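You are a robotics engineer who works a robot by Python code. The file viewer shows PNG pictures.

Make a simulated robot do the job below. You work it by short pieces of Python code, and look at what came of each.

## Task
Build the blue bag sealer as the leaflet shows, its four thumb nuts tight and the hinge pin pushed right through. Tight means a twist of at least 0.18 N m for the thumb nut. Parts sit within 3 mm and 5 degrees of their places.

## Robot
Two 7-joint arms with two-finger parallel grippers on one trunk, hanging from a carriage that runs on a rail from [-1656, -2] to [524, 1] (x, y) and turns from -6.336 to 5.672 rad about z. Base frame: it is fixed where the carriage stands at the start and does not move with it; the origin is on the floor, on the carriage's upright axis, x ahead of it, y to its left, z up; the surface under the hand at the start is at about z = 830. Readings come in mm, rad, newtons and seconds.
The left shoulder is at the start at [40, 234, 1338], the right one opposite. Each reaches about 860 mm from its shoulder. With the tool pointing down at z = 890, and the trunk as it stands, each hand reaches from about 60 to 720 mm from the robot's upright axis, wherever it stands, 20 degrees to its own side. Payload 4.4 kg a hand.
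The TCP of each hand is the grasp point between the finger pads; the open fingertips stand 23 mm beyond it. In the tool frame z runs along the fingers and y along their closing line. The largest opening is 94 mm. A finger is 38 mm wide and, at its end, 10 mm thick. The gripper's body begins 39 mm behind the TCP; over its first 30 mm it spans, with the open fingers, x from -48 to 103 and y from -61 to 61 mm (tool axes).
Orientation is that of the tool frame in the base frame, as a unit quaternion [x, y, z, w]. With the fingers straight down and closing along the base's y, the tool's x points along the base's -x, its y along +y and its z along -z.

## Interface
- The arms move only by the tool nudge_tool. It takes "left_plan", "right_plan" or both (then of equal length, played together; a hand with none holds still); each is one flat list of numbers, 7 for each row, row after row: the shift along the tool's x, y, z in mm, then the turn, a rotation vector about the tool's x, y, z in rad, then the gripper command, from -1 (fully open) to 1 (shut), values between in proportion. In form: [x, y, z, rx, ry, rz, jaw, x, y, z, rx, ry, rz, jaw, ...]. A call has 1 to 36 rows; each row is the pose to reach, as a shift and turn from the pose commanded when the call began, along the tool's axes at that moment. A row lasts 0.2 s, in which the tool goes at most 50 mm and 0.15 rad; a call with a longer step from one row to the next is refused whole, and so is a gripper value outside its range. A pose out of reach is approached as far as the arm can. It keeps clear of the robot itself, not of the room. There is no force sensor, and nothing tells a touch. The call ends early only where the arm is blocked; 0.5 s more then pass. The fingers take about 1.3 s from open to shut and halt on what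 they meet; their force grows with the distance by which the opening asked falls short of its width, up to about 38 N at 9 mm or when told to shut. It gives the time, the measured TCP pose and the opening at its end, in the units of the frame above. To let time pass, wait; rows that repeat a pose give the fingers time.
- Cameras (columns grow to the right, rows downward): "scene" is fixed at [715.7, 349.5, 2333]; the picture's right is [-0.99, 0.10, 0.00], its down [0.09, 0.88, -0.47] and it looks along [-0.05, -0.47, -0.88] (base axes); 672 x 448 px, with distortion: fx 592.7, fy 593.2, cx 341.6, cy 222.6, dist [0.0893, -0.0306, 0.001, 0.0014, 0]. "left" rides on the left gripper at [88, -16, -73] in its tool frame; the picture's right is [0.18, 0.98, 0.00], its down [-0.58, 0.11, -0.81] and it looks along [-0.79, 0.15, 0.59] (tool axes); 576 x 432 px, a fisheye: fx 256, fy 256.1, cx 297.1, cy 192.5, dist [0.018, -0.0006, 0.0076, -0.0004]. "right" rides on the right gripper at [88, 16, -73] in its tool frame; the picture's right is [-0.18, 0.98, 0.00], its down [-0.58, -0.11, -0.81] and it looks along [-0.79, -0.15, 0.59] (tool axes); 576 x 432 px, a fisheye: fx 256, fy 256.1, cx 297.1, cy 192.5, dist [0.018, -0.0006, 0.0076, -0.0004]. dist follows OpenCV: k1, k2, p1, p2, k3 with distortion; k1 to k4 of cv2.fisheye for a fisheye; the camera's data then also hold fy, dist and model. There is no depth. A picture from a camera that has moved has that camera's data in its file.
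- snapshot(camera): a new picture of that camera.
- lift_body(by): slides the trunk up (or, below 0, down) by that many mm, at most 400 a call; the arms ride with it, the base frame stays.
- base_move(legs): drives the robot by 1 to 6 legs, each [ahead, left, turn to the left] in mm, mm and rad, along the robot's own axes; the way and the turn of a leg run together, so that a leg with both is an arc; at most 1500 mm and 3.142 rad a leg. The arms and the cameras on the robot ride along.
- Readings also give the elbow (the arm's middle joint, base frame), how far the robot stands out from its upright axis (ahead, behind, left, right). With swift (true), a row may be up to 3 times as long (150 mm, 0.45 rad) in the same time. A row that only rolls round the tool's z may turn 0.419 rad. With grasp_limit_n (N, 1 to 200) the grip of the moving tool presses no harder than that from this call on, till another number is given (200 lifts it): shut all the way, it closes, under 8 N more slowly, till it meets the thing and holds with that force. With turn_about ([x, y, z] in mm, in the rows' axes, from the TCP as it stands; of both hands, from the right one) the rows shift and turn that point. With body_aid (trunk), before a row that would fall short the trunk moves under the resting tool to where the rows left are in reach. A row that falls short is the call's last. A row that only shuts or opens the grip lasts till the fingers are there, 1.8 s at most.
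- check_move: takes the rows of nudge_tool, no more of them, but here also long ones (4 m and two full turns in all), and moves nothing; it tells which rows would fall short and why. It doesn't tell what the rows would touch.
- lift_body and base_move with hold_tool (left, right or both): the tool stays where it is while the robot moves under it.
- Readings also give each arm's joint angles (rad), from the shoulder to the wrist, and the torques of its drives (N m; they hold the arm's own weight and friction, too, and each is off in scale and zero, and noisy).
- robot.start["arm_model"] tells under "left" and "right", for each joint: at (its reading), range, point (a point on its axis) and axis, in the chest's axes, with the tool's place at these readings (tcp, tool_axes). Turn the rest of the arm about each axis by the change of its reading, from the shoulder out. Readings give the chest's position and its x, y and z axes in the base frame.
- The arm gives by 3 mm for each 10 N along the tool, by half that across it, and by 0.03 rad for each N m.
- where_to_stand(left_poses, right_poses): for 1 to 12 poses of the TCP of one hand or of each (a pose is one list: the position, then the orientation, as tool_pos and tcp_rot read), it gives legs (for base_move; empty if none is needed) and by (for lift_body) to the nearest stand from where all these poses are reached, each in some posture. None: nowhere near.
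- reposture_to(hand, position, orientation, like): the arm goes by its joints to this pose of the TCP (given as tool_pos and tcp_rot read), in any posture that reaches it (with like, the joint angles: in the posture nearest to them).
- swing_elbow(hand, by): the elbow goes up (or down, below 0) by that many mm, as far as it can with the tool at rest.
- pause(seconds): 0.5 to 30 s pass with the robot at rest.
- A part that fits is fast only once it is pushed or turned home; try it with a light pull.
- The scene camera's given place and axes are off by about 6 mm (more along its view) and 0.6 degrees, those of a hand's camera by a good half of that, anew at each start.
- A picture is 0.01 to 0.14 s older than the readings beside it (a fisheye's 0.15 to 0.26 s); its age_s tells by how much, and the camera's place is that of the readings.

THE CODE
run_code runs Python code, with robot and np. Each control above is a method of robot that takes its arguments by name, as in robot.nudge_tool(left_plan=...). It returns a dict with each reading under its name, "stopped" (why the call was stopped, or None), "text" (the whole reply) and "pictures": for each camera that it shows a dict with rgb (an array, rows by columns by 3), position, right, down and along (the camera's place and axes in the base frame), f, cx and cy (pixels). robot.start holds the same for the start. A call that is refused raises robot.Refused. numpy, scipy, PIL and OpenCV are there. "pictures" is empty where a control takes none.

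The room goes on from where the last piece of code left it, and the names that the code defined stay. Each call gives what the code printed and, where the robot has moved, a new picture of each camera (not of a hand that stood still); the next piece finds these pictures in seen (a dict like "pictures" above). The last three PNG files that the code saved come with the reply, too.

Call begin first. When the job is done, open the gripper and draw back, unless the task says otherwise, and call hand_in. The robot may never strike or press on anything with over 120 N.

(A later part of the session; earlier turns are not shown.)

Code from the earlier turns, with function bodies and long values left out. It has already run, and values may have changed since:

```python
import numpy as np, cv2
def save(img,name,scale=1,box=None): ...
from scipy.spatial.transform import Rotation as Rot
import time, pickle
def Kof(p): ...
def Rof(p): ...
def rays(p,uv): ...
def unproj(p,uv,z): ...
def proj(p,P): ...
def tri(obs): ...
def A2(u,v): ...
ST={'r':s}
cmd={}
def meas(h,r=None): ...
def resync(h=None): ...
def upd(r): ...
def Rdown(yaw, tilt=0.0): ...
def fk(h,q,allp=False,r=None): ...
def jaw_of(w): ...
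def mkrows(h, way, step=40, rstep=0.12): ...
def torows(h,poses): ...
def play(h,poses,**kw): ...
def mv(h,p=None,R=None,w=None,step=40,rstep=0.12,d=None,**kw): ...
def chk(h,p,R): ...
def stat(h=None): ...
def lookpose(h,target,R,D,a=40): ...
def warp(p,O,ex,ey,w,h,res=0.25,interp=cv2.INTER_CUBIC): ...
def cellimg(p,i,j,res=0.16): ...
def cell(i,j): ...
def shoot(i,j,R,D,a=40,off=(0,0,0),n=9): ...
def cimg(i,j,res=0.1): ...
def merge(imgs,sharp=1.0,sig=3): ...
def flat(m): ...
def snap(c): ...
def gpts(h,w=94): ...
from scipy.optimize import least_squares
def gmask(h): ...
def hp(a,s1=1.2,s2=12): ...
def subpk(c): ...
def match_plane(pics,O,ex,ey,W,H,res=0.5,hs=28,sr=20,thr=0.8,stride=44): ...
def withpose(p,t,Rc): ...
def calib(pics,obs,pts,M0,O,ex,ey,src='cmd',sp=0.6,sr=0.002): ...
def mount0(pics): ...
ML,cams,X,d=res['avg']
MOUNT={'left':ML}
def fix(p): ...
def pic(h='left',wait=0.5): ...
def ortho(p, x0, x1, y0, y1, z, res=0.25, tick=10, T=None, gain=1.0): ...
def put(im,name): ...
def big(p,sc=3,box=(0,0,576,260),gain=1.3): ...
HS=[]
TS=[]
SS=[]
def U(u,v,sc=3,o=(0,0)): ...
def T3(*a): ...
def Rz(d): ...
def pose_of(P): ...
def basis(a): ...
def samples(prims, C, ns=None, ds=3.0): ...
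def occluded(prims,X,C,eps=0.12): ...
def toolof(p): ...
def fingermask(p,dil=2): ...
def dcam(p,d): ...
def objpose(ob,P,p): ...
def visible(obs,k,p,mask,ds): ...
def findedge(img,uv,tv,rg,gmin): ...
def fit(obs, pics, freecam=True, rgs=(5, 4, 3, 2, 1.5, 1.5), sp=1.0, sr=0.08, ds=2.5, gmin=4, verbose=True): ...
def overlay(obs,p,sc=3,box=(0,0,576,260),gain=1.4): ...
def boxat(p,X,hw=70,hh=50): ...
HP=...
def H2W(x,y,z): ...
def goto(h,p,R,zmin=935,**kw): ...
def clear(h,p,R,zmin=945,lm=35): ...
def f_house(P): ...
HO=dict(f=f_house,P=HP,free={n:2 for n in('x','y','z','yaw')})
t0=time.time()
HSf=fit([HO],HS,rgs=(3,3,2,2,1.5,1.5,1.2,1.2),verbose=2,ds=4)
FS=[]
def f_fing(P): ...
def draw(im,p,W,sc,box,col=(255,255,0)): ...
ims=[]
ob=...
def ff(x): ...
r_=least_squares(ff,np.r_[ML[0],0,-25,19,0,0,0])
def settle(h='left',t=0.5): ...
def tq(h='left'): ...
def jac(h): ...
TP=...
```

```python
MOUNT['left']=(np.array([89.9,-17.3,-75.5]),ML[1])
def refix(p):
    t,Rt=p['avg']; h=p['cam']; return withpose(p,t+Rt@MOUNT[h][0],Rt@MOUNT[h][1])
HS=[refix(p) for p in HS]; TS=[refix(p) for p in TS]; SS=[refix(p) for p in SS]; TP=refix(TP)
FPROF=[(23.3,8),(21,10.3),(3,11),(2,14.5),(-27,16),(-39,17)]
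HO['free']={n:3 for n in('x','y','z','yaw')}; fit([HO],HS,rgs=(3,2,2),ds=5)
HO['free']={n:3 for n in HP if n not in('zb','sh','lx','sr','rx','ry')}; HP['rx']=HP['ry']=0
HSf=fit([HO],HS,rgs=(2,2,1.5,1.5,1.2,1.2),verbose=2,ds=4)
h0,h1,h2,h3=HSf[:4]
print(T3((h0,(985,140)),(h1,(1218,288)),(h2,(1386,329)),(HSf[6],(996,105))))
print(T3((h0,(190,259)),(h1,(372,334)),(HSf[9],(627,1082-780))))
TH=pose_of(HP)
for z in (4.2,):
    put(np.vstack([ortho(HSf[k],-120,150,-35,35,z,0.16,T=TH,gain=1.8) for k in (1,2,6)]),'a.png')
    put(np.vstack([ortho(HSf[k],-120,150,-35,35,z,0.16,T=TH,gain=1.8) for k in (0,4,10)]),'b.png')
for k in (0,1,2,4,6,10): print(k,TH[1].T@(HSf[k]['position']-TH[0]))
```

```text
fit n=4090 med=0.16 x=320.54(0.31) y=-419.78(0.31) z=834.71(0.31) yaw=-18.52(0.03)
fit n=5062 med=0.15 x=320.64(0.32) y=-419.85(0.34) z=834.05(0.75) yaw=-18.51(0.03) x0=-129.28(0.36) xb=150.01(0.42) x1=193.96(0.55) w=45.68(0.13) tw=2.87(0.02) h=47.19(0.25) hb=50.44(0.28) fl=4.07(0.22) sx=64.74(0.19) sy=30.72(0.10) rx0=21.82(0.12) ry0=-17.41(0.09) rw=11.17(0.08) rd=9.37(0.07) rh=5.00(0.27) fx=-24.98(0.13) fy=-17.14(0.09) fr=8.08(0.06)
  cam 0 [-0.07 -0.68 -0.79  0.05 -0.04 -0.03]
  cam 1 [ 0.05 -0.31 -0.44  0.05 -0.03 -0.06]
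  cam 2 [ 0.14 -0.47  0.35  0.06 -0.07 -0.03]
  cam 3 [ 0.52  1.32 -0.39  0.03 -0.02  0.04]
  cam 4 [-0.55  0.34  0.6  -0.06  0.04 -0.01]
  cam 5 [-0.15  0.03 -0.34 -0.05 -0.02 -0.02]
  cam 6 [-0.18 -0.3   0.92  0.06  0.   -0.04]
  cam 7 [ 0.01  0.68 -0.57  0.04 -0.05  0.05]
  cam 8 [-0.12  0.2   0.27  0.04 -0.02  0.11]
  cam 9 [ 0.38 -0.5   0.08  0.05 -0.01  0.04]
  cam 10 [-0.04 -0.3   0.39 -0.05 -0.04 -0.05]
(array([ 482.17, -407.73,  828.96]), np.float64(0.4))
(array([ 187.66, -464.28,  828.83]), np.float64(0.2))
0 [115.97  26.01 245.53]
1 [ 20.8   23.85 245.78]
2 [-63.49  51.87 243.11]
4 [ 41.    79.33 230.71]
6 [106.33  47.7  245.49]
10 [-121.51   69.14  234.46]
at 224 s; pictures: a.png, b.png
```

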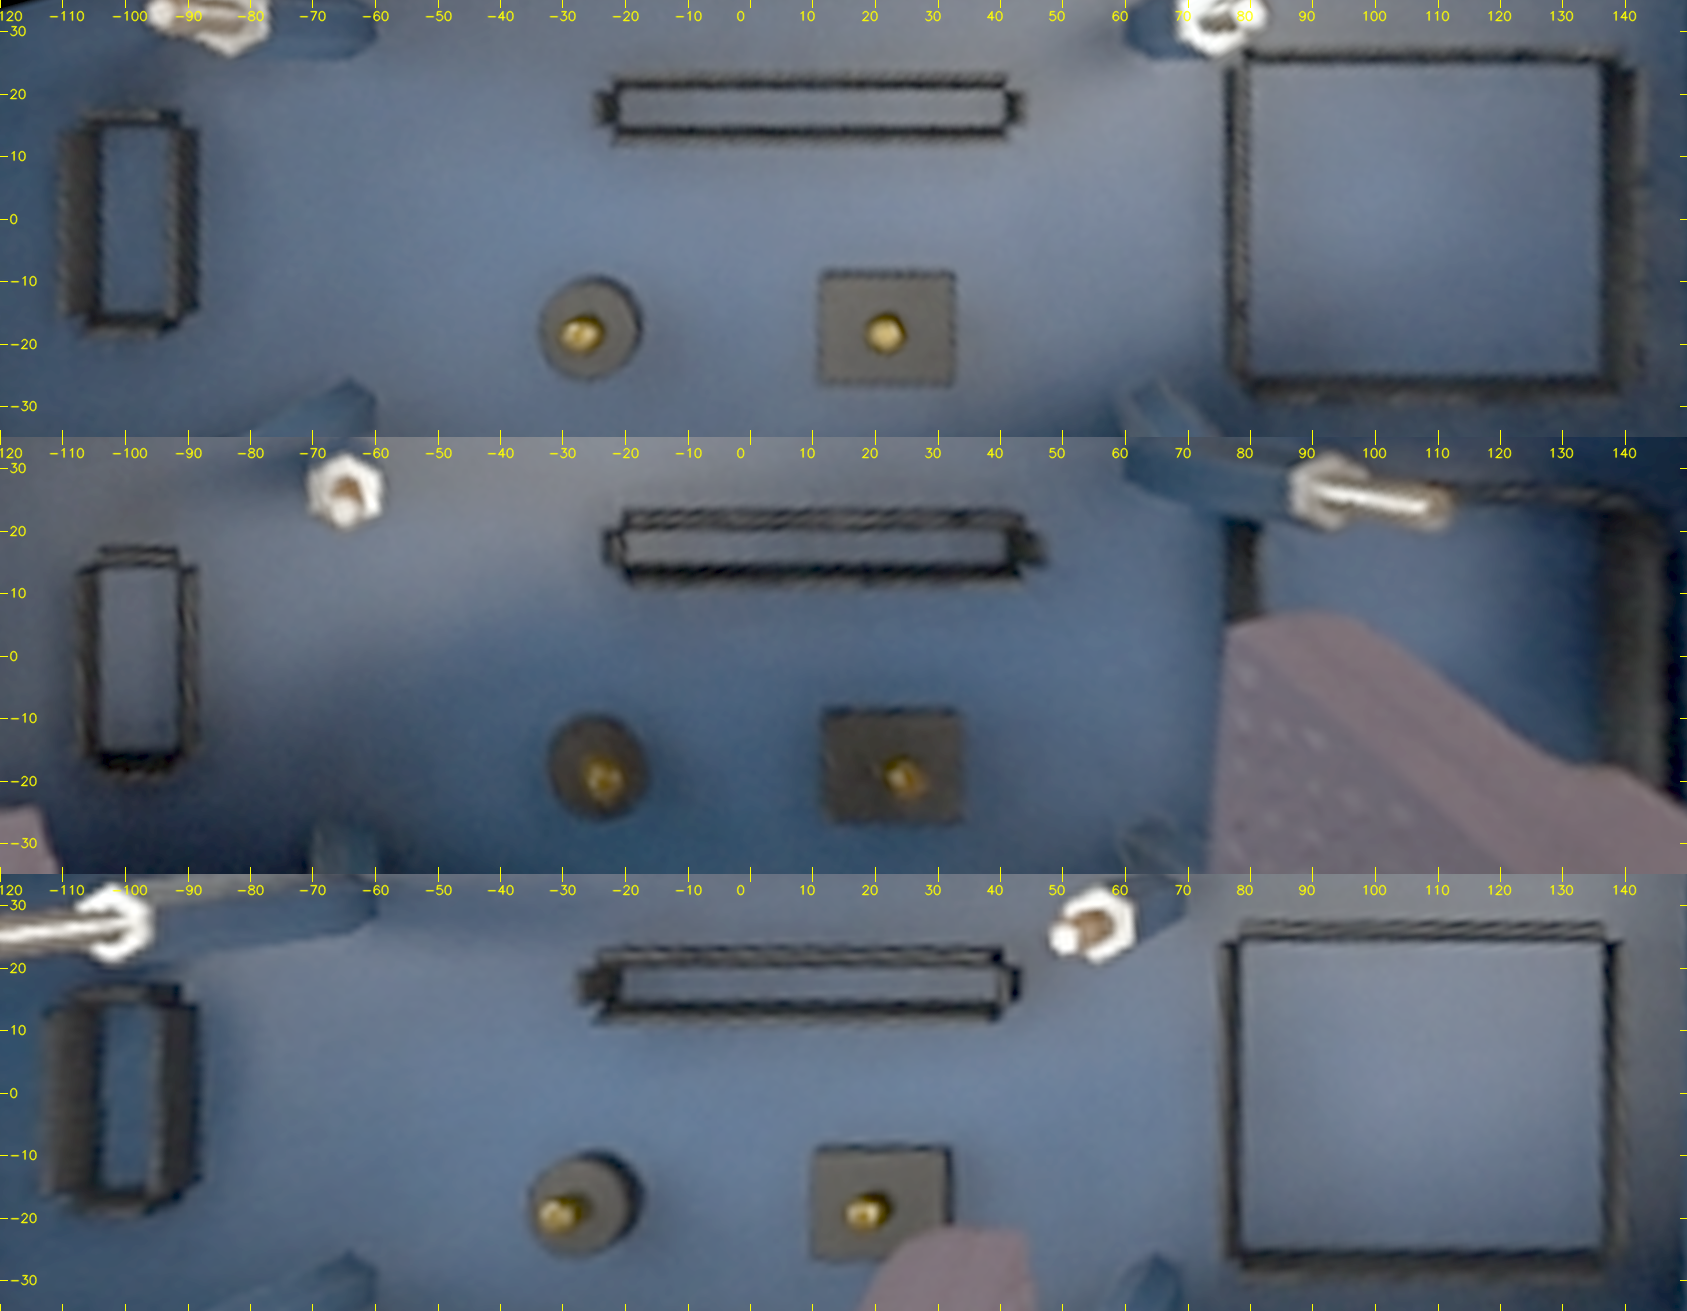

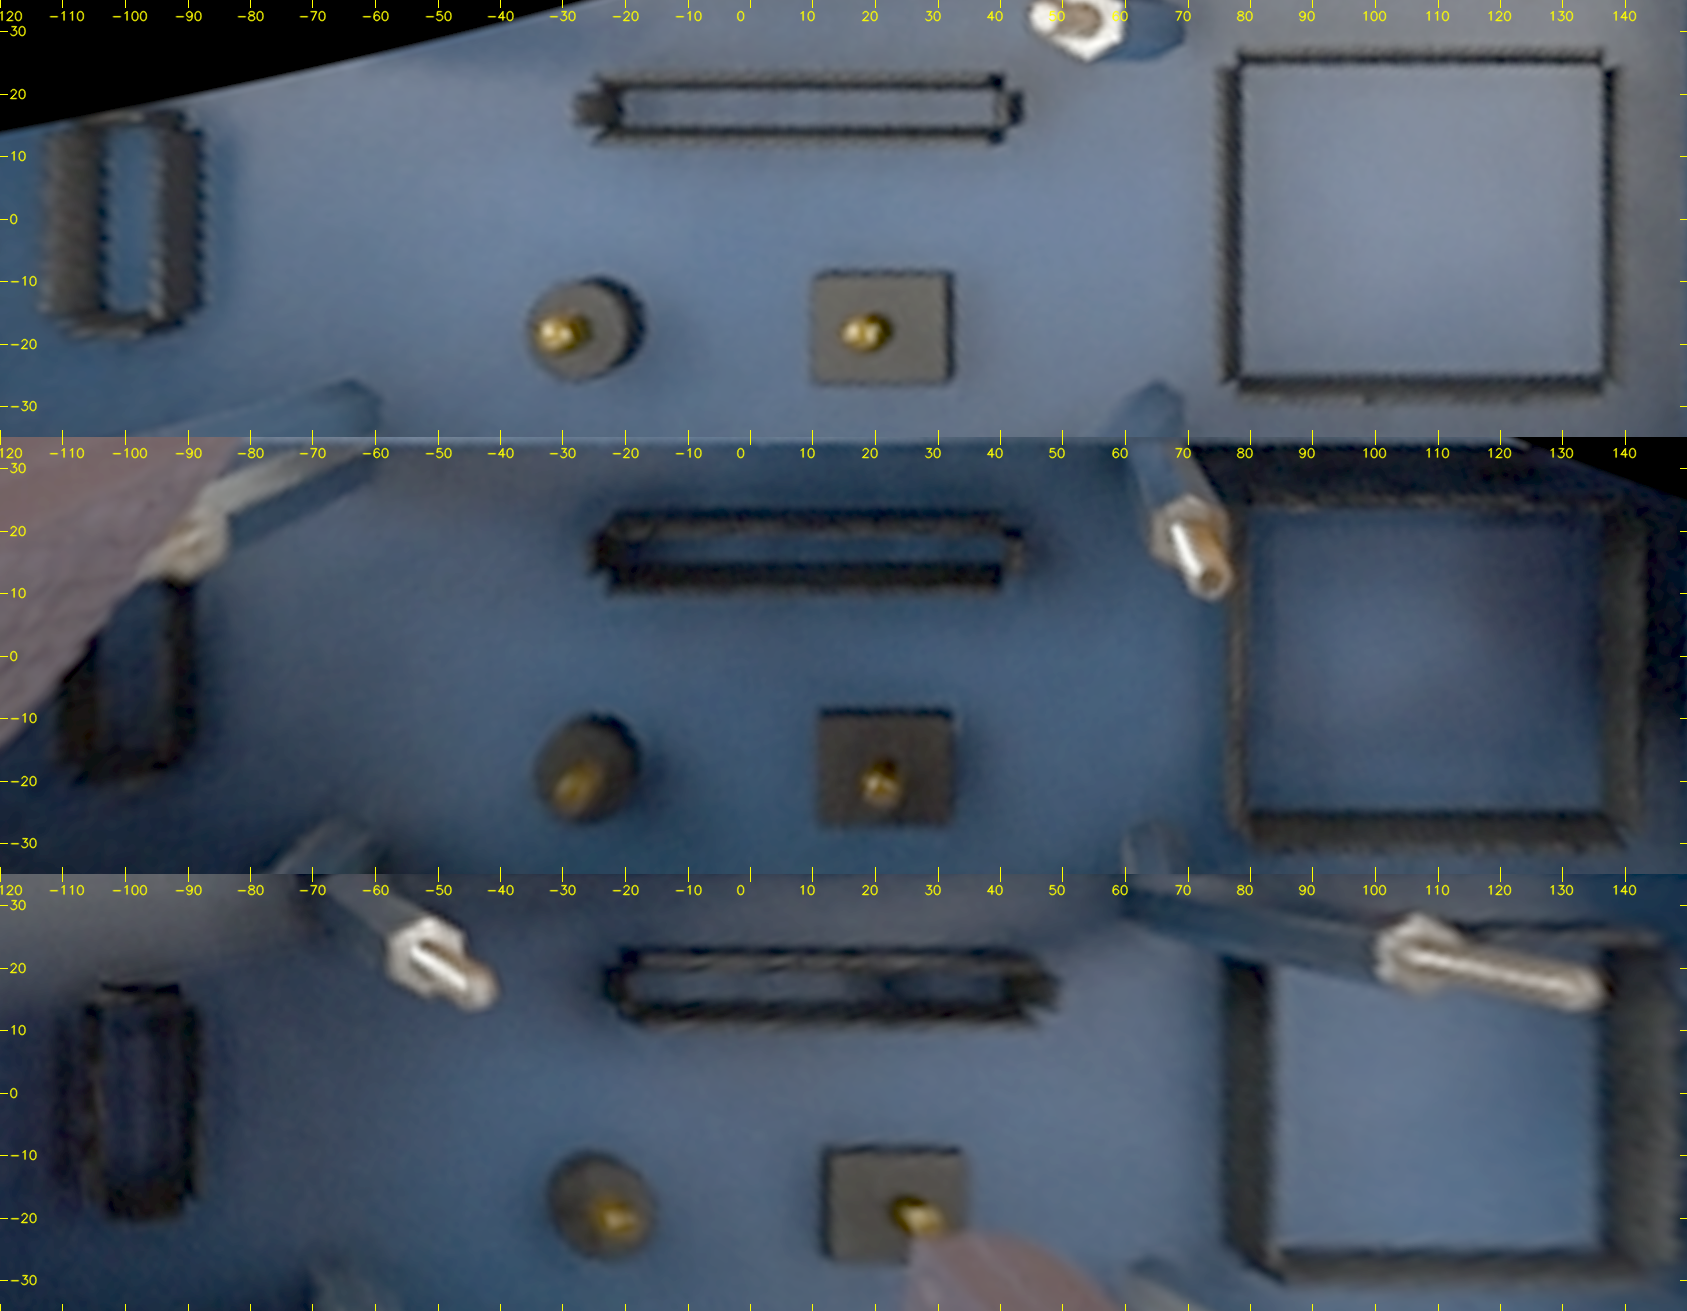

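```python
def pocket(cx,cy,a,b,fl,t,zw,fo,zt):
    pr=[('rect',cx-a,cx+a,cy-b,cy+b,fl),('rect',cx-a-t,cx+a+t,cy-b-t,cy+b+t,fl)]
    pr+=[('box',cx-a-t,cx-a,cy-b,cy+b,fl,zw,''),('box',cx+a,cx+a+t,cy-b,cy+b,fl,zw,''),('box',cx-a,cx+a,cy-b-t,cy-b,fl,zw,''),('box',cx-a,cx+a,cy+b,cy+b+t,fl,zw,'')]
    for s_ in(-1,1):
        pr+=[('seg',(cx+s_*(a+fo),cy-b,zt),(cx+s_*(a+fo),cy+b,zt)),('seg',(cx-a,cy+s_*(b+fo),zt),(cx+a,cy+s_*(b+fo),zt))]
        x0,x1=sorted((cx+s_*(a+t),cx+s_*(a+fo-0.1))); y0,y1=sorted((cy+s_*(b+t),cy+s_*(b+fo-0.1)))
        pr+=[('box',x0-.3,x1,cy-b,cy+b,zw,zt,''),('box',cx-a,cx+a,y0-.3,y1,zw,zt,'')]
    return pr
def f_shell(P):
    w=P['w']; wi=w-P['tw']; fl=P['fl']; h=P['h']; xi=P['x0']+P['tw']
    pr=[('box',P['x0'],P['xb'],wi,w,0,h,''),('box',P['x0'],P['xb'],-w,-wi,0,h,''),('box',P['x0'],xi,-w,w,0,h,''),
        ('seg',(P['x0'],w,0),(P['x0'],w,h)),('seg',(P['x0'],-w,0),(P['x0'],-w,h)),
        ('seg',(P['x0'],-w,h),(P['x0'],w,h)),('seg',(xi,-wi,h),(xi,wi,h)),
        ('rect',xi,P['xb'],-wi,wi,fl),('rect',P['x0'],P['x1'],-w,w,P['zb']),
        ('box',P['x0'],P['x1'],-w,w,0,fl,''),
        ('box',P['xb'],P['x1'],-w,w,0,P['hb'],'t'),('seg',(P['x1'],w,0),(P['x1'],w,P['hb'])),('seg',(P['x1'],-w,0),(P['x1'],-w,P['hb']))]
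    for sy in(-1,1):
        pr+=[('seg',(P['x0'],sy*w,h),(P['xb'],sy*w,h)),('seg',(xi,sy*wi,h),(P['xb'],sy*wi,h))]
        for sx in(-1,1):
            pr+=[('cyl',(sx*P['sx'],sy*P['sy'],fl),'z',5.2,h-fl,''),('cyl',(sx*P['sx'],sy*P['sy'],h+2),'z',P['sr'],P['sh']-h-5,'v')]
    pr+=[('box',P['lx']-16,P['lx']+19,-22,22,P['hb'],99,'')]
    return pr
def f_house(P):
    fl=P['fl']; pr=f_shell(P)
    pr+=[('box',P['rx0']-P['rw'],P['rx0']+P['rw'],P['ry0']-P['rd'],P['ry0']+P['rd'],fl,P['rh'],'tb'),('cyl',(P['fx'],P['fy'],fl),'z',P['fr'],P['fh']-fl,'tb')]
    pr+=pocket(P['mx'],P['my'],P['ma'],P['mb'],fl,P['pt'],P['mz']-3,P['fo'],P['mz'])
    pr+=pocket(P['px'],P['py'],P['pa'],P['pb'],fl,P['pt'],P['pz']-3,P['fo'],P['pz'])
    pr+=pocket(P['tx'],P['ty'],P['ta'],P['tb'],fl,P['pt'],P['tz']-3,P['fo'],P['tz'])
    return pr
HP.update(rh=6,fh=8.6,mx=-97.7,my=0,ma=6,mb=14.7,mz=12,px=10,py=17.6,pa=30.3,pb=2.7,pz=13,tx=107.5,ty=0,ta=28.5,tb=24.5,tz=13,pt=2.5,fo=3)
HO['f']=f_house
HO['free']={n:1.5 for n in HP if n not in('zb','sh','lx','sr','rx','ry','x','y','z','yaw')}
HO['free'].update(x=1,y=1,z=1,yaw=.2)
HSf=fit([HO],HS,rgs=(2,2,1.5,1.5,1.2,1.2),ds=3)
put(np.vstack([overlay([HO],HSf[1],5,(120,0,400,175),1.8),overlay([HO],HSf[6],5,(60,40,340,150),1.8)]),'a.png')
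def ov(pics,X,hw=45,hh=40,sc=6,obs=(),gain=1.5,cols=3):
    ims=[overlay(obs,p,sc,boxat(p,X,hw,hh),gain) for p in pics]
    while len(ims)%cols and len(ims)>cols: ims.append(ims[0]*0)
    return np.vstack([np.hstack(ims[i:i+cols]) for i in range(0,len(ims),cols)])
FSr=[refix(p) for p in FS]
print(T3((TS[5],(798,1017-780)),(SS[1],(1599,167)),(HSf[1],(1634,163))))
put(ov([TS[5],SS[1],FSr[0]],(668,-293,845),30,30,9),'b.png')
```

```text
fit n=9521 med=0.16 x0=-129.36(0.29) xb=150.05(0.33) x1=194.03(0.43) w=45.72(0.10) tw=2.87(0.02) h=47.17(0.20) hb=50.43(0.22) fl=3.90(0.18) sx=64.71(0.15) sy=30.71(0.08) rx0=21.81(0.10) ry0=-17.38(0.08) rw=11.14(0.07) rd=9.36(0.06) rh=5.20(0.26) fx=-25.04(0.10) fy=-17.01(0.08) fr=7.80(0.05) fh=9.66(0.23) mx=-97.50(0.22) my=-0.13(0.08) ma=6.47(0.06) mb=14.75(0.08) mz=10.60(0.23) px=9.78(0.11) py=17.86(0.05) pa=30.81(0.11) pb=2.89(0.03) pz=11.73(0.30) tx=107.35(0.24) ty=-0.01(0.04) ta=28.76(0.07) tb=24.75(0.06) tz=12.27(0.21) pt=2.85(0.05) fo=1.68(0.04) x=320.68(0.30) y=-419.84(0.31) z=833.92(0.56) yaw=-18.52(0.03)
(array([ 658.21, -290.5 ,  851.09]), np.float64(0.6))
at 224 s; pictures: a.png, b.png
```

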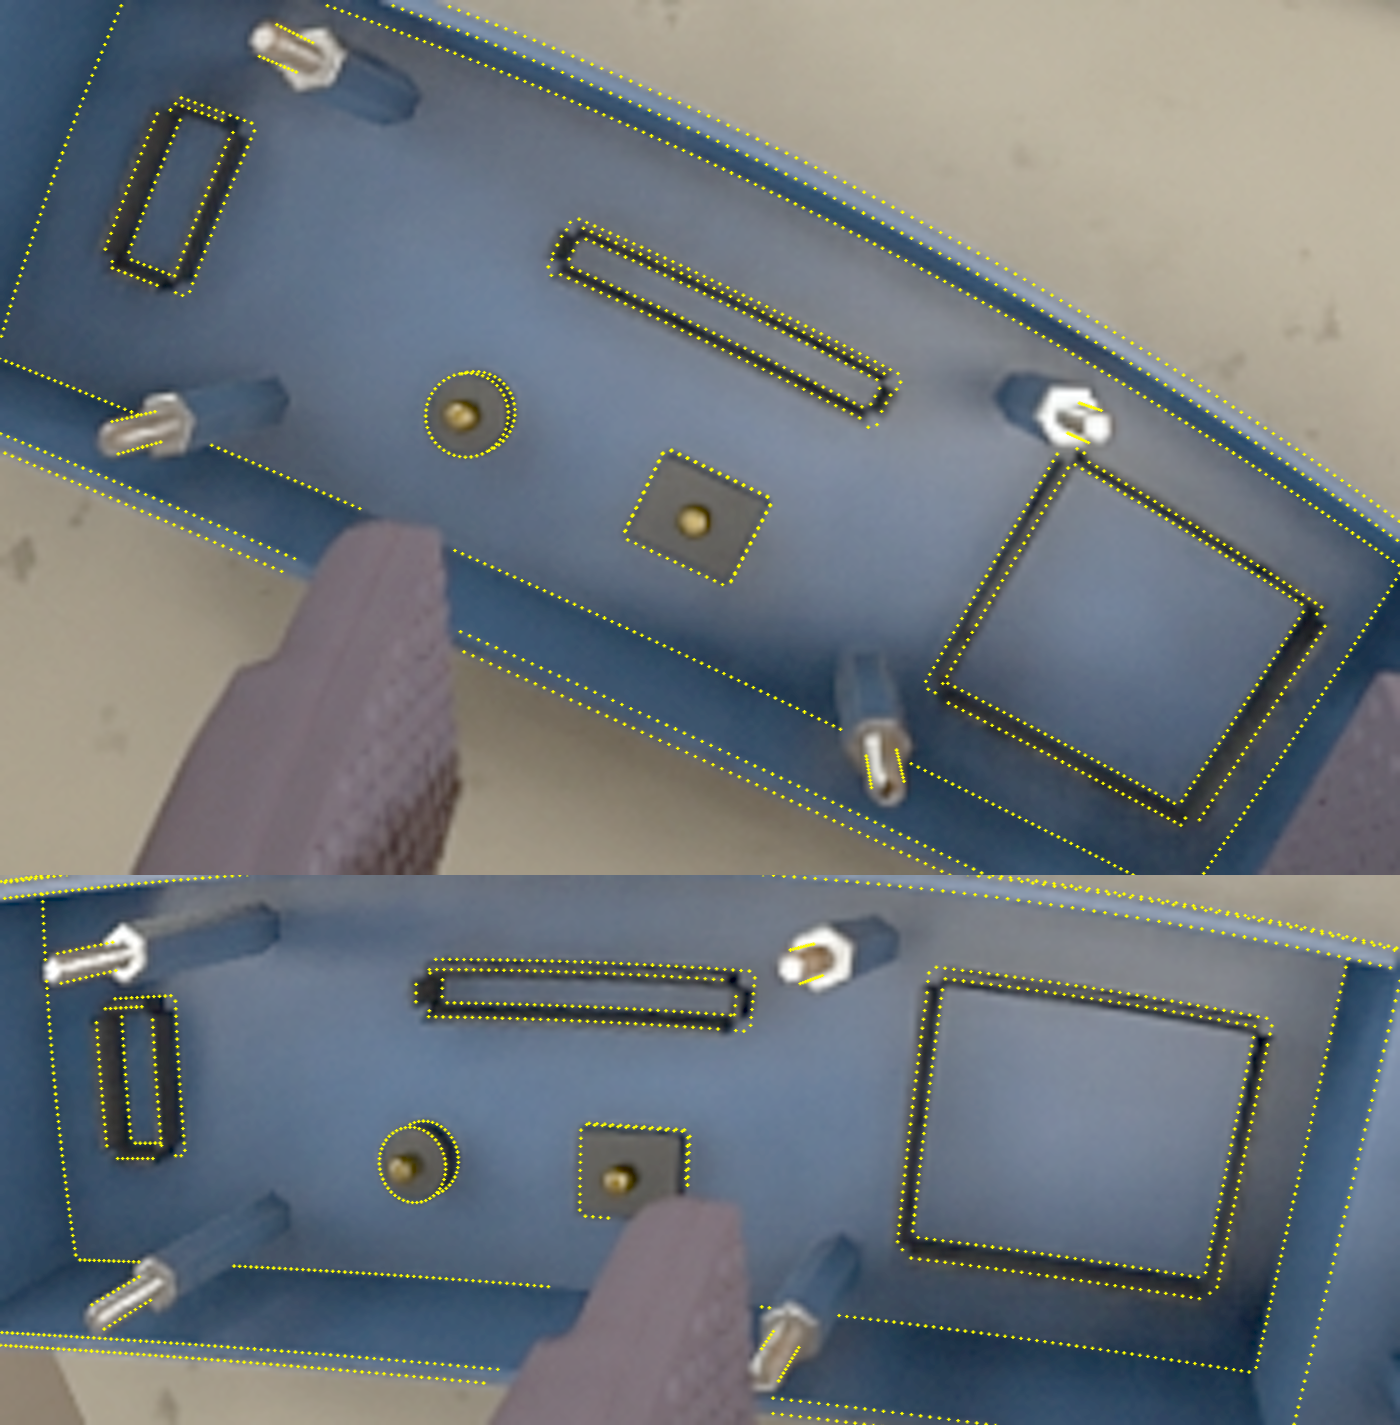

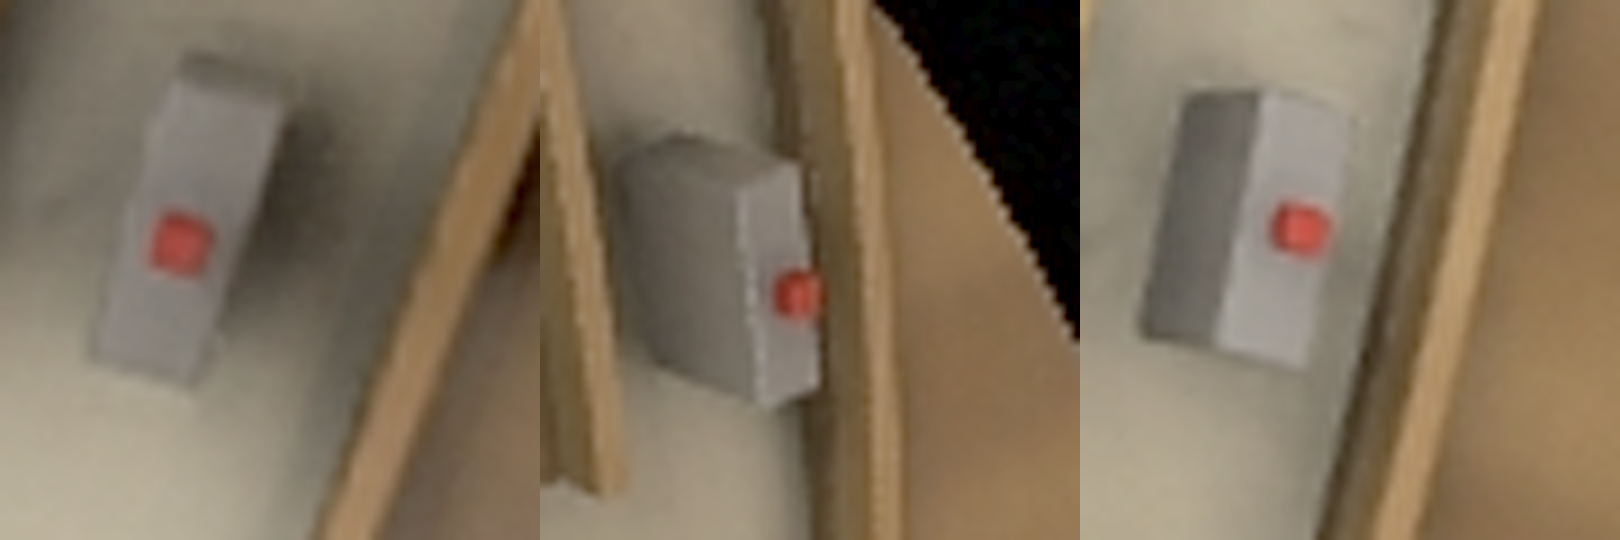

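```python
def f_sw(P): return [('box',-P['a'],P['a'],-P['b'],P['b'],0,P['h']),('box',-2.3,2.3,-2.3,2.3,P['h'],P['h']+3,'')]
SW=dict(f=f_sw,P=dict(x=658,y=-290,z=830,yaw=0,a=5.5,b=14,h=18),free=dict(x=3,y=3,z=1,yaw=10,a=2,b=2,h=2),ds=1.5)
mv('left',[560,-330,940],w=60)
V=[]
for yaw,tl,D in ((-120,5,170),(-60,5,170),(-90,10,160)):
    Rk=Rdown(yaw,tl); p=lookpose('left',(658,-290,840),Rk,D,35)
    if goto('left',p,Rk,862): V.append(pic())
Vf=fit([SW],V+[TS[5],SS[1]],rgs=(5,4,3,2,2,1.5,1.5),verbose=2)
put(ov(Vf,(658,-290,840),45,40,6,[SW]),'a.png')
put(np.hstack([ortho(Vf[k],610,710,-340,-240,843,0.18) for k in range(3)]),'b.png')
```

```text
fit n=501 med=0.23 x=657.73(0.50) y=-291.48(0.57) z=830.11(0.79) yaw=2.03(0.19) a=5.25(0.04) b=13.81(0.08) h=18.57(0.23)
  cam 0 [ 0.83  0.89 -0.21  0.02  0.    0.01]
  cam 1 [-0.04  0.36  0.34 -0.    0.01  0.  ]
  cam 2 [-0.1   0.27 -0.7   0.01 -0.01 -0.01]
  cam 3 [-0.84 -0.56 -0.03 -0.02  0.02 -0.01]
  cam 4 [ 0.19 -0.79  0.49 -0.02 -0.01 -0.01]
at 232 s; pictures: scene, left, a.png, b.png
```

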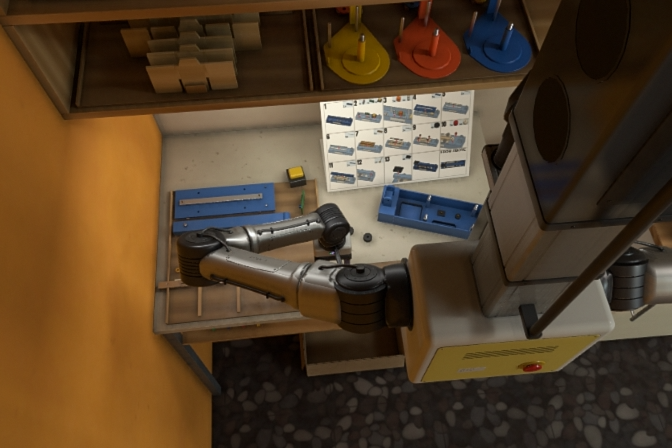

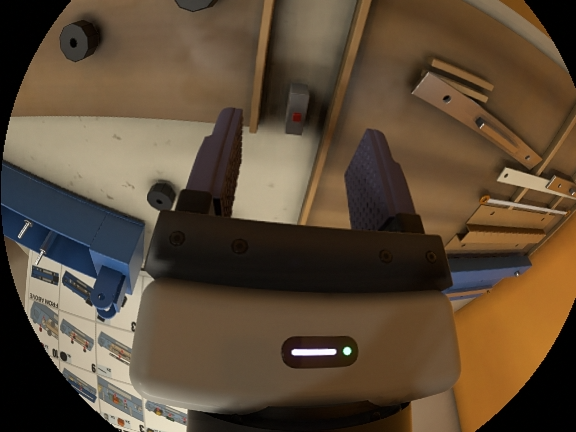

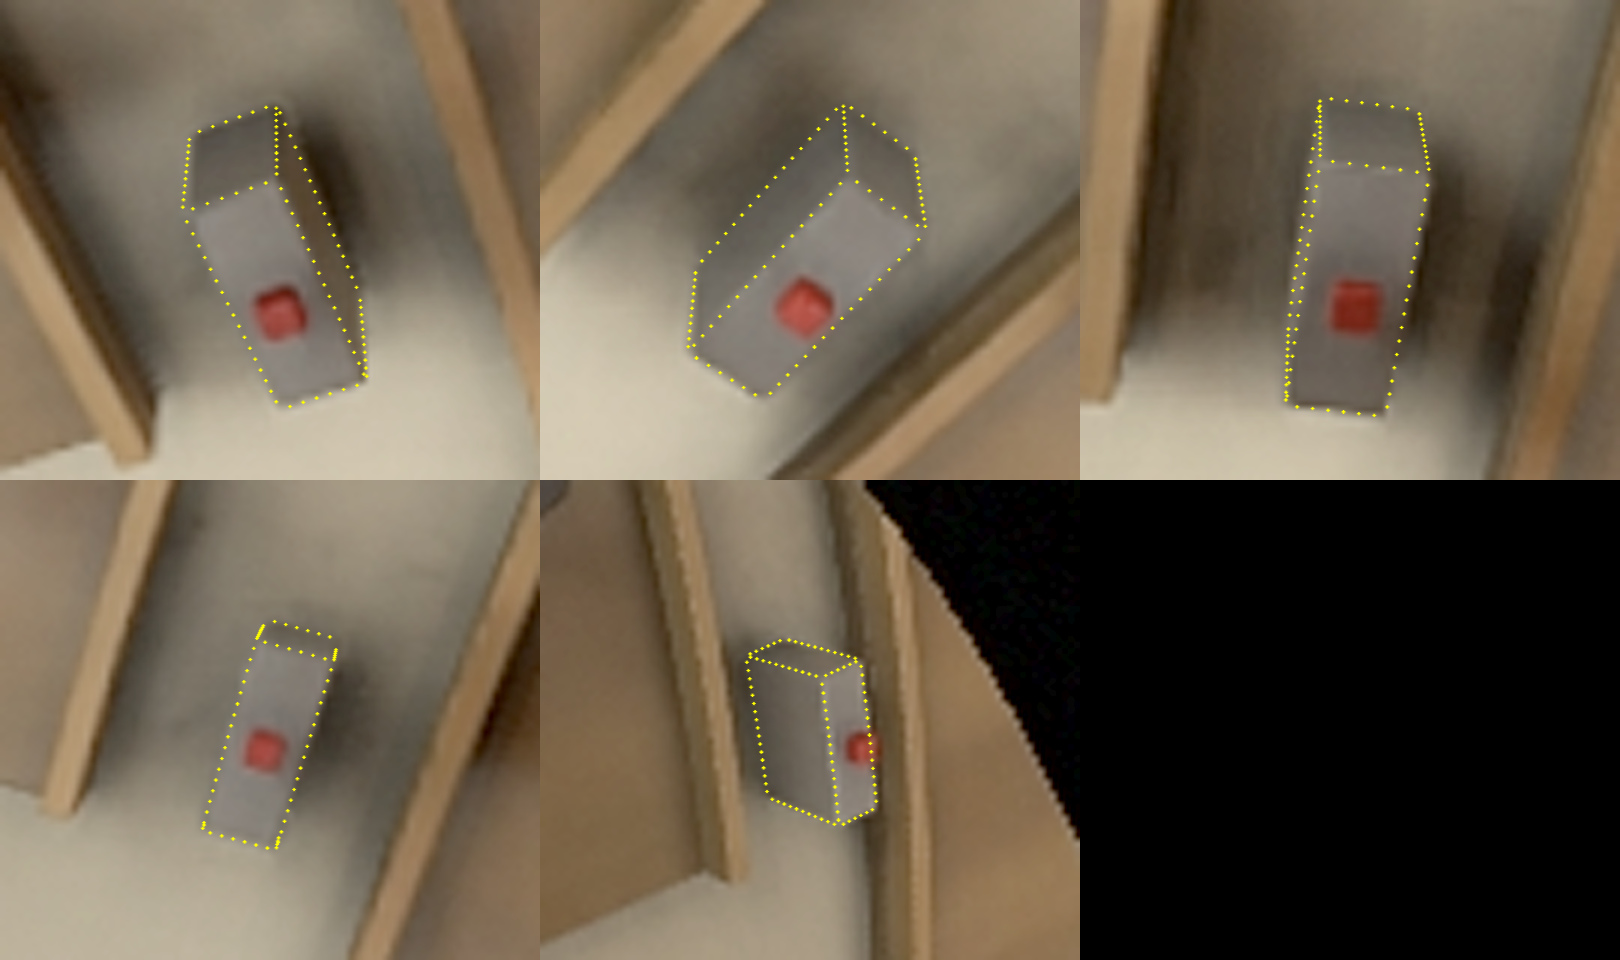

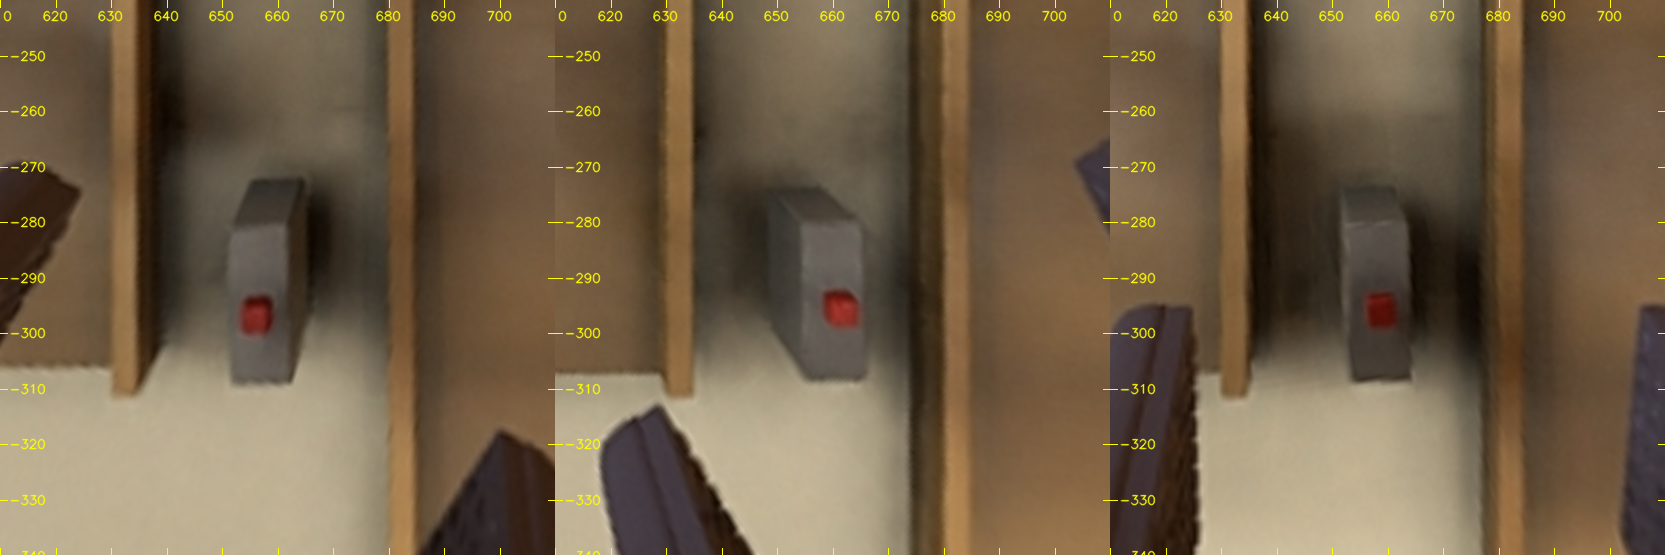

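```python
FL=np.diag([1.,-1,-1])
def relocate(ob,p,free=None,others=(),rgs=(5,4,3,2,1.5,1.5),verbose=True):
    old=ob.get('free'); ob['free']=free or dict(x=3,y=3,z=1.0,yaw=2)
    fit([ob]+[{**o,'use':False,'free':{}} for o in others],[p],freecam=False,rgs=rgs,verbose=verbose); ob['free']=old
def gpose(ob,off,yaw,tilt=0):
    o,R=pose_of(ob['P']); return o+R@np.array(off,float),Rdown(ob['P']['yaw']+yaw,tilt)
def align(h,p,Pt,Rt,**kw):
    t,R=toolof(p); dp=Pt-t; dR=Rt@R.T
    print('  align dp',dp,'dR',np.degrees(Rot.from_matrix(dR).as_rotvec()))
    mv(h,cmd[h][0]+dp,dR@cmd[h][1],**kw); return dp
def approach(h,ob,off,yaw,w,ups=(25,12),others=(),free=None):
    for i,u in enumerate(ups):
        P,R=gpose(ob,off,yaw)
        if i==0: mv(h,P+[0,0,u],R,w=w)
        p=pic(h); relocate(ob,p,free,others)
        P,R=gpose(ob,off,yaw); align(h,p,P+[0,0,ups[min(i+1,len(ups)-1)]],R,step=15)
    p=pic(h); relocate(ob,p,free,others); return p
def to_held(ob,p):
    o,R=pose_of(ob['P']); t,Rt=toolof(p); F=Rt@FL; o2=F.T@(o-t); R2=F.T@R
    yaw=np.degrees(np.arctan2(R2[1,0]-R2[0,1],R2[0,0]+R2[1,1])); rv=np.degrees(Rot.from_matrix(Rz(yaw).T@R2).as_rotvec())
    return {**ob,'held':True,'P':{**ob['P'],'x':o2[0],'y':o2[1],'z':o2[2],'yaw':yaw,'rx':rv[0],'ry':rv[1]}}
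def pp(ob): return {k:round(float(ob['P'].get(k,0)),2) for k in('x','y','z','yaw','rx','ry')}
p=approach('left',SW,(0,0,32),-90,19,ups=(22,12))
P,R=gpose(SW,(0,0,32),-90); align('left',p,P,R,step=6)
p=pic(); relocate(SW,p); stat('left'); print(pp(to_held(SW,p)))
put(overlay([SW],p,6,(200,70,400,220)),'a.png')
```

```text
fit n=77 med=0.25 x=657.61(0.13) y=-291.89(0.40) z=829.37(0.56) yaw=0.35(0.42)
  align dp [ -0.64   1.25 -10.32] dR [-0.21 -0.18 -1.3 ]
fit n=87 med=0.33 x=658.10(0.11) y=-292.96(0.41) z=830.40(0.49) yaw=1.10(0.40)
  align dp [ 0.5  -0.34 -0.26] dR [-0.23 -0.21  0.44]
fit n=74 med=0.25 x=657.90(0.13) y=-291.29(0.41) z=830.09(0.51) yaw=1.79(0.41)
  align dp [ -0.57   0.18 -11.43] dR [0.34 0.23 0.65]
fit n=64 med=0.26 x=658.43(0.13) y=-291.81(0.43) z=830.80(0.47) yaw=1.97(0.46)
left p [ 658.9 -292.4  863. ] dp [ 1.88 -2.    0.9 ] drot(deg,base) [ 0.26 -0.16 -0.2 ] w 18.7 q [0.84, 1.06, -1.69, 2.22, 0.8, -1.23, 1.35] elb [938.9, -196.2, 1155.4]
{'x': 0.13, 'y': 0.1, 'z': -32.36, 'yaw': -89.69, 'rx': -0.13, 'ry': 0.31}
at 237 s; pictures: scene, left, a.png
```

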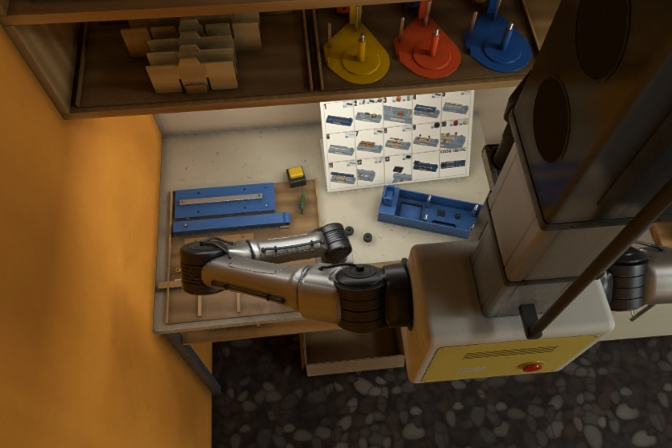

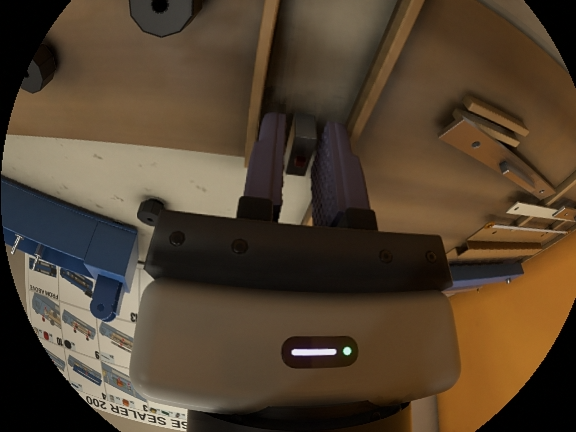

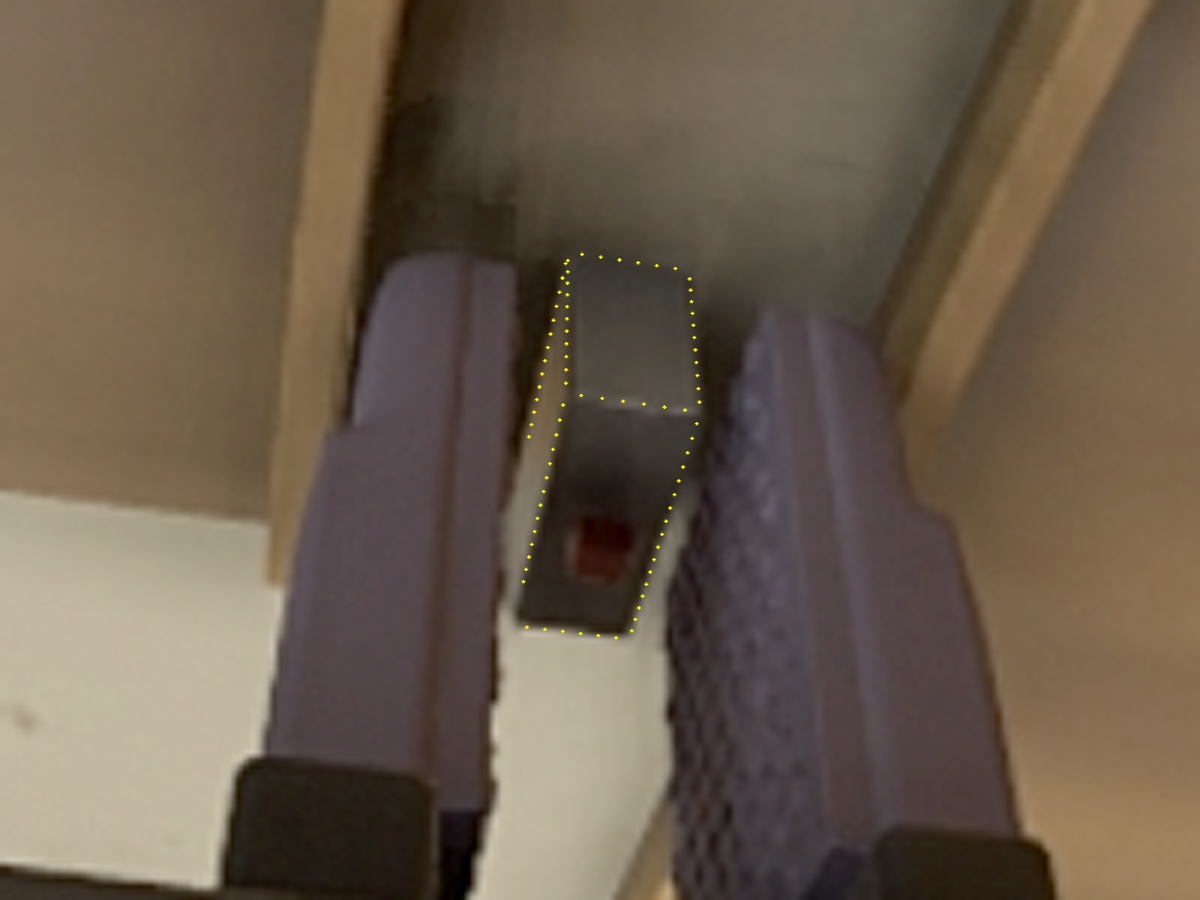

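```python
def grip(h,n=200):
    r=mv(h,w=0,grasp_limit_n=n); upd(robot.pause(seconds=0.6)); print('width',ST['r'][h+'_width']); return ST['r'][h+'_width']
HD=to_held(SW,p); HD['P'].update(y=0,yaw=-90,rx=0,ry=0)
grip('left',20)
mv('left',d=[0,0,20],step=10); mv('left',d=[0,0,75])
mv('left',[500,-360,960],Rdown(-108.5))
p=pic(); relocate(HD,p,dict(x=1.5,y=0.4,z=0.7,yaw=0.5,rx=1,ry=0.5),rgs=(3,2,1.5,1.5)); print(ST['r']['left_width'])
put(overlay([HD],p,6,(200,70,400,220)),'a.png')
```

```text
width 10.0
fit n=10 med=0.10 x=0.56(0.48) y=0.00(0.40) z=-32.37(0.65) yaw=-89.99(0.49) rx=0.22(0.66) ry=0.01(0.50)
10.0
at 242 s; pictures: scene, left, a.png
```

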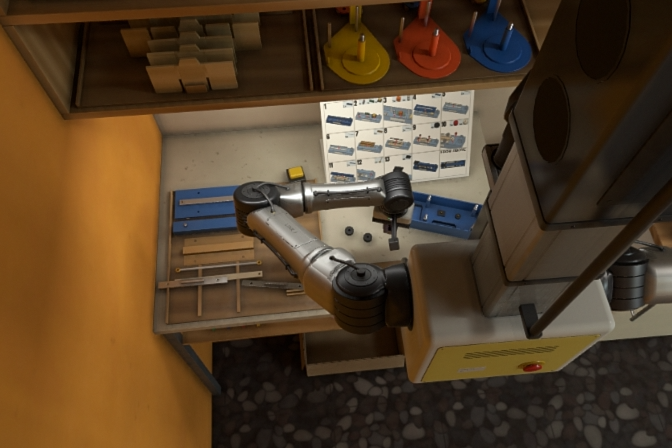

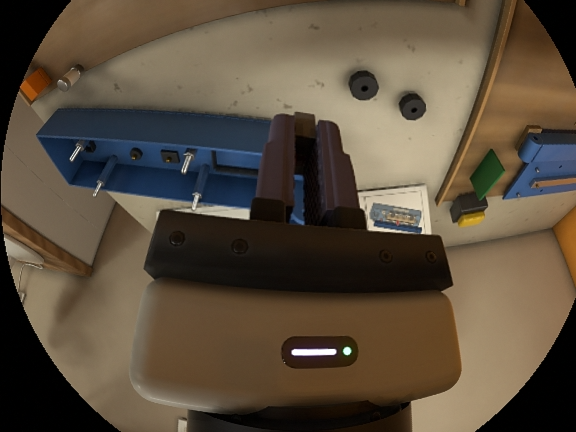

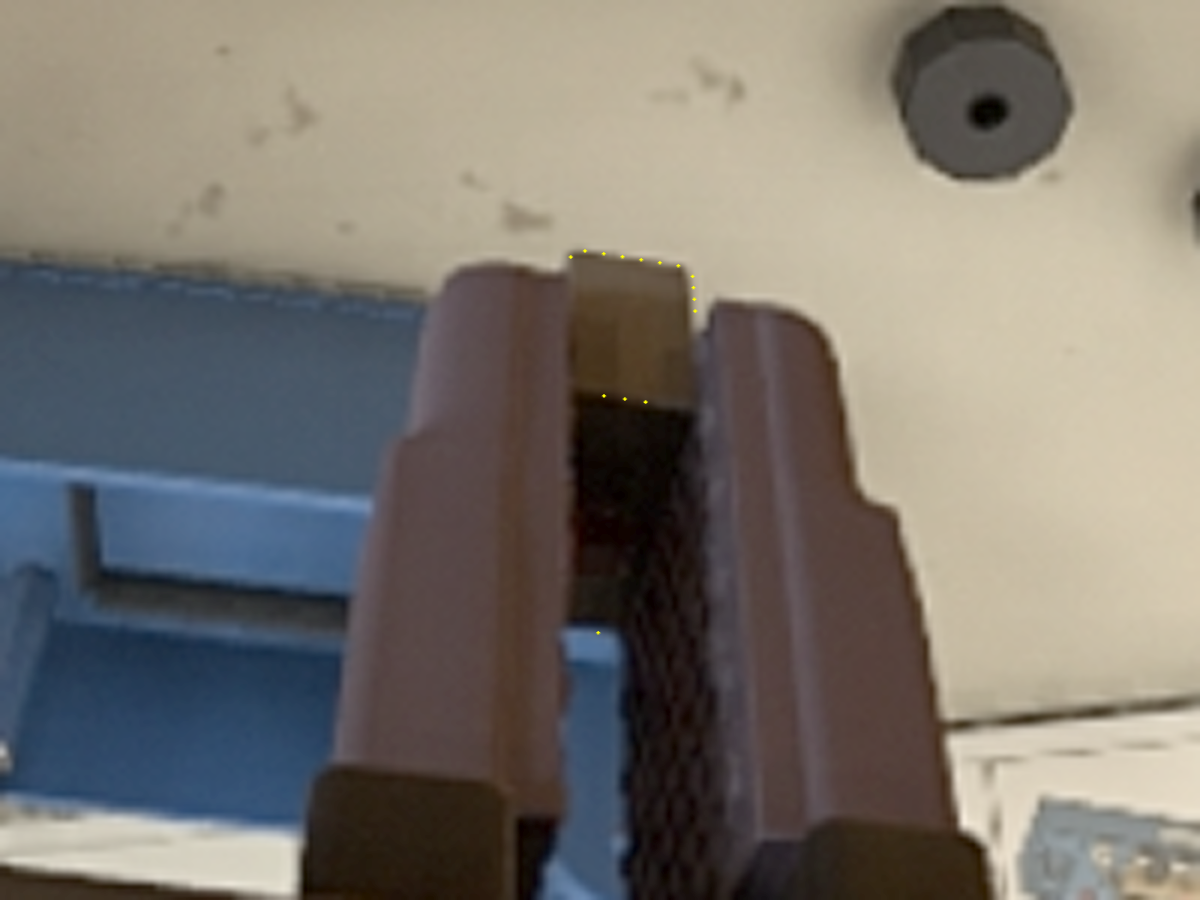

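```python
HFREE=dict(x=2,y=2,z=1.5,yaw=0.3,rx=0.1,ry=0.1)
INH=[]   # parts already in the housing (occluders)
def locH(p,held=None,rgs=(4,3,2,1.5,1.2),verbose=False):
    HP['rx']=HP['ry']=0
    relocate(HO,p,HFREE,others=INH+([held] if held else []),rgs=rgs,verbose=verbose)
def toolfor(held,off,yaw=0):
    o,R=pose_of(HP); ot=o+R@np.array(off,float); Rt=R@Rz(yaw)
    oh,Rh=pose_of(held['P']); F=Rt@Rh.T
    return ot-F@oh,F@FL
def inH(held,p):
    o,R=objpose(held,held['P'],p); oh,Rh=pose_of(HP)
    return Rh.T@(o-oh),np.degrees(Rot.from_matrix(Rh.T@R).as_rotvec())
def stepto(h,held,off,yaw,ups,first=False,step=10):
    off=np.array(off,float)
    for i,u in enumerate(ups):
        if i==0 and first:
            P,R=toolfor(held,off+[0,0,u],yaw); mv(h,P,R)
        else:
            p=LAST[h]; P,R=toolfor(held,off+[0,0,u],yaw); t,Rt=toolof(p)
            r=mv(h,cmd[h][0]+P-t,R@Rt.T@cmd[h][1],step=step)
            if r['stopped']: return
        p=LAST[h]=pic(h); locH(p,held); a,b=inH(held,p)
        print('up %5.1f err'%u,a-off-[0,0,u],'rot',np.degrees(Rot.from_matrix(Rot.from_rotvec(np.radians(b)).as_matrix()@Rz(yaw).T).as_rotvec()),'meas-cmd',toolof(p)[0]-cmd[h][0],'H',np.array([HP[k] for k in('x','y','z','yaw')]))
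LAST={}
tg=(HP['mx'],0,HP['fl'])
stepto('left',HD,tg,0,(85,50,25,14,14),first=True)
put(overlay([HO,HD],LAST['left'],3,gain=1.8),'a.png')
```

```text
up  85.0 err [1.12 0.58 1.15] rot [ 0.26  0.13 -0.16] meas-cmd [ 1.36 -0.45  1.57] H [ 320.9  -420.11  834.39  -18.44]
up  50.0 err [0.66 0.02 0.48] rot [-0.17 -0.04 -0.12] meas-cmd [ 1.41 -1.37  1.26] H [ 320.14 -421.08  833.47  -18.5 ]
up  25.0 err [-1.5   0.05 -0.13] rot [-0.15 -0.06 -0.1 ] meas-cmd [0.19 0.09 1.32] H [ 320.39 -420.21  833.72  -18.5 ]
up  14.0 err [ 0.98 -0.22 -0.44] rot [ 0.31  0.03 -0.09] meas-cmd [ 0.76 -0.78  0.71] H [ 320.12 -420.31  833.5   -18.47]
up  14.0 err [-0.26  0.54  0.61] rot [-0.2  -0.07  0.41] meas-cmd [0.91 0.27 0.63] H [ 320.33 -420.05  832.81  -18.49]
at 250 s; pictures: scene, left, a.png
```

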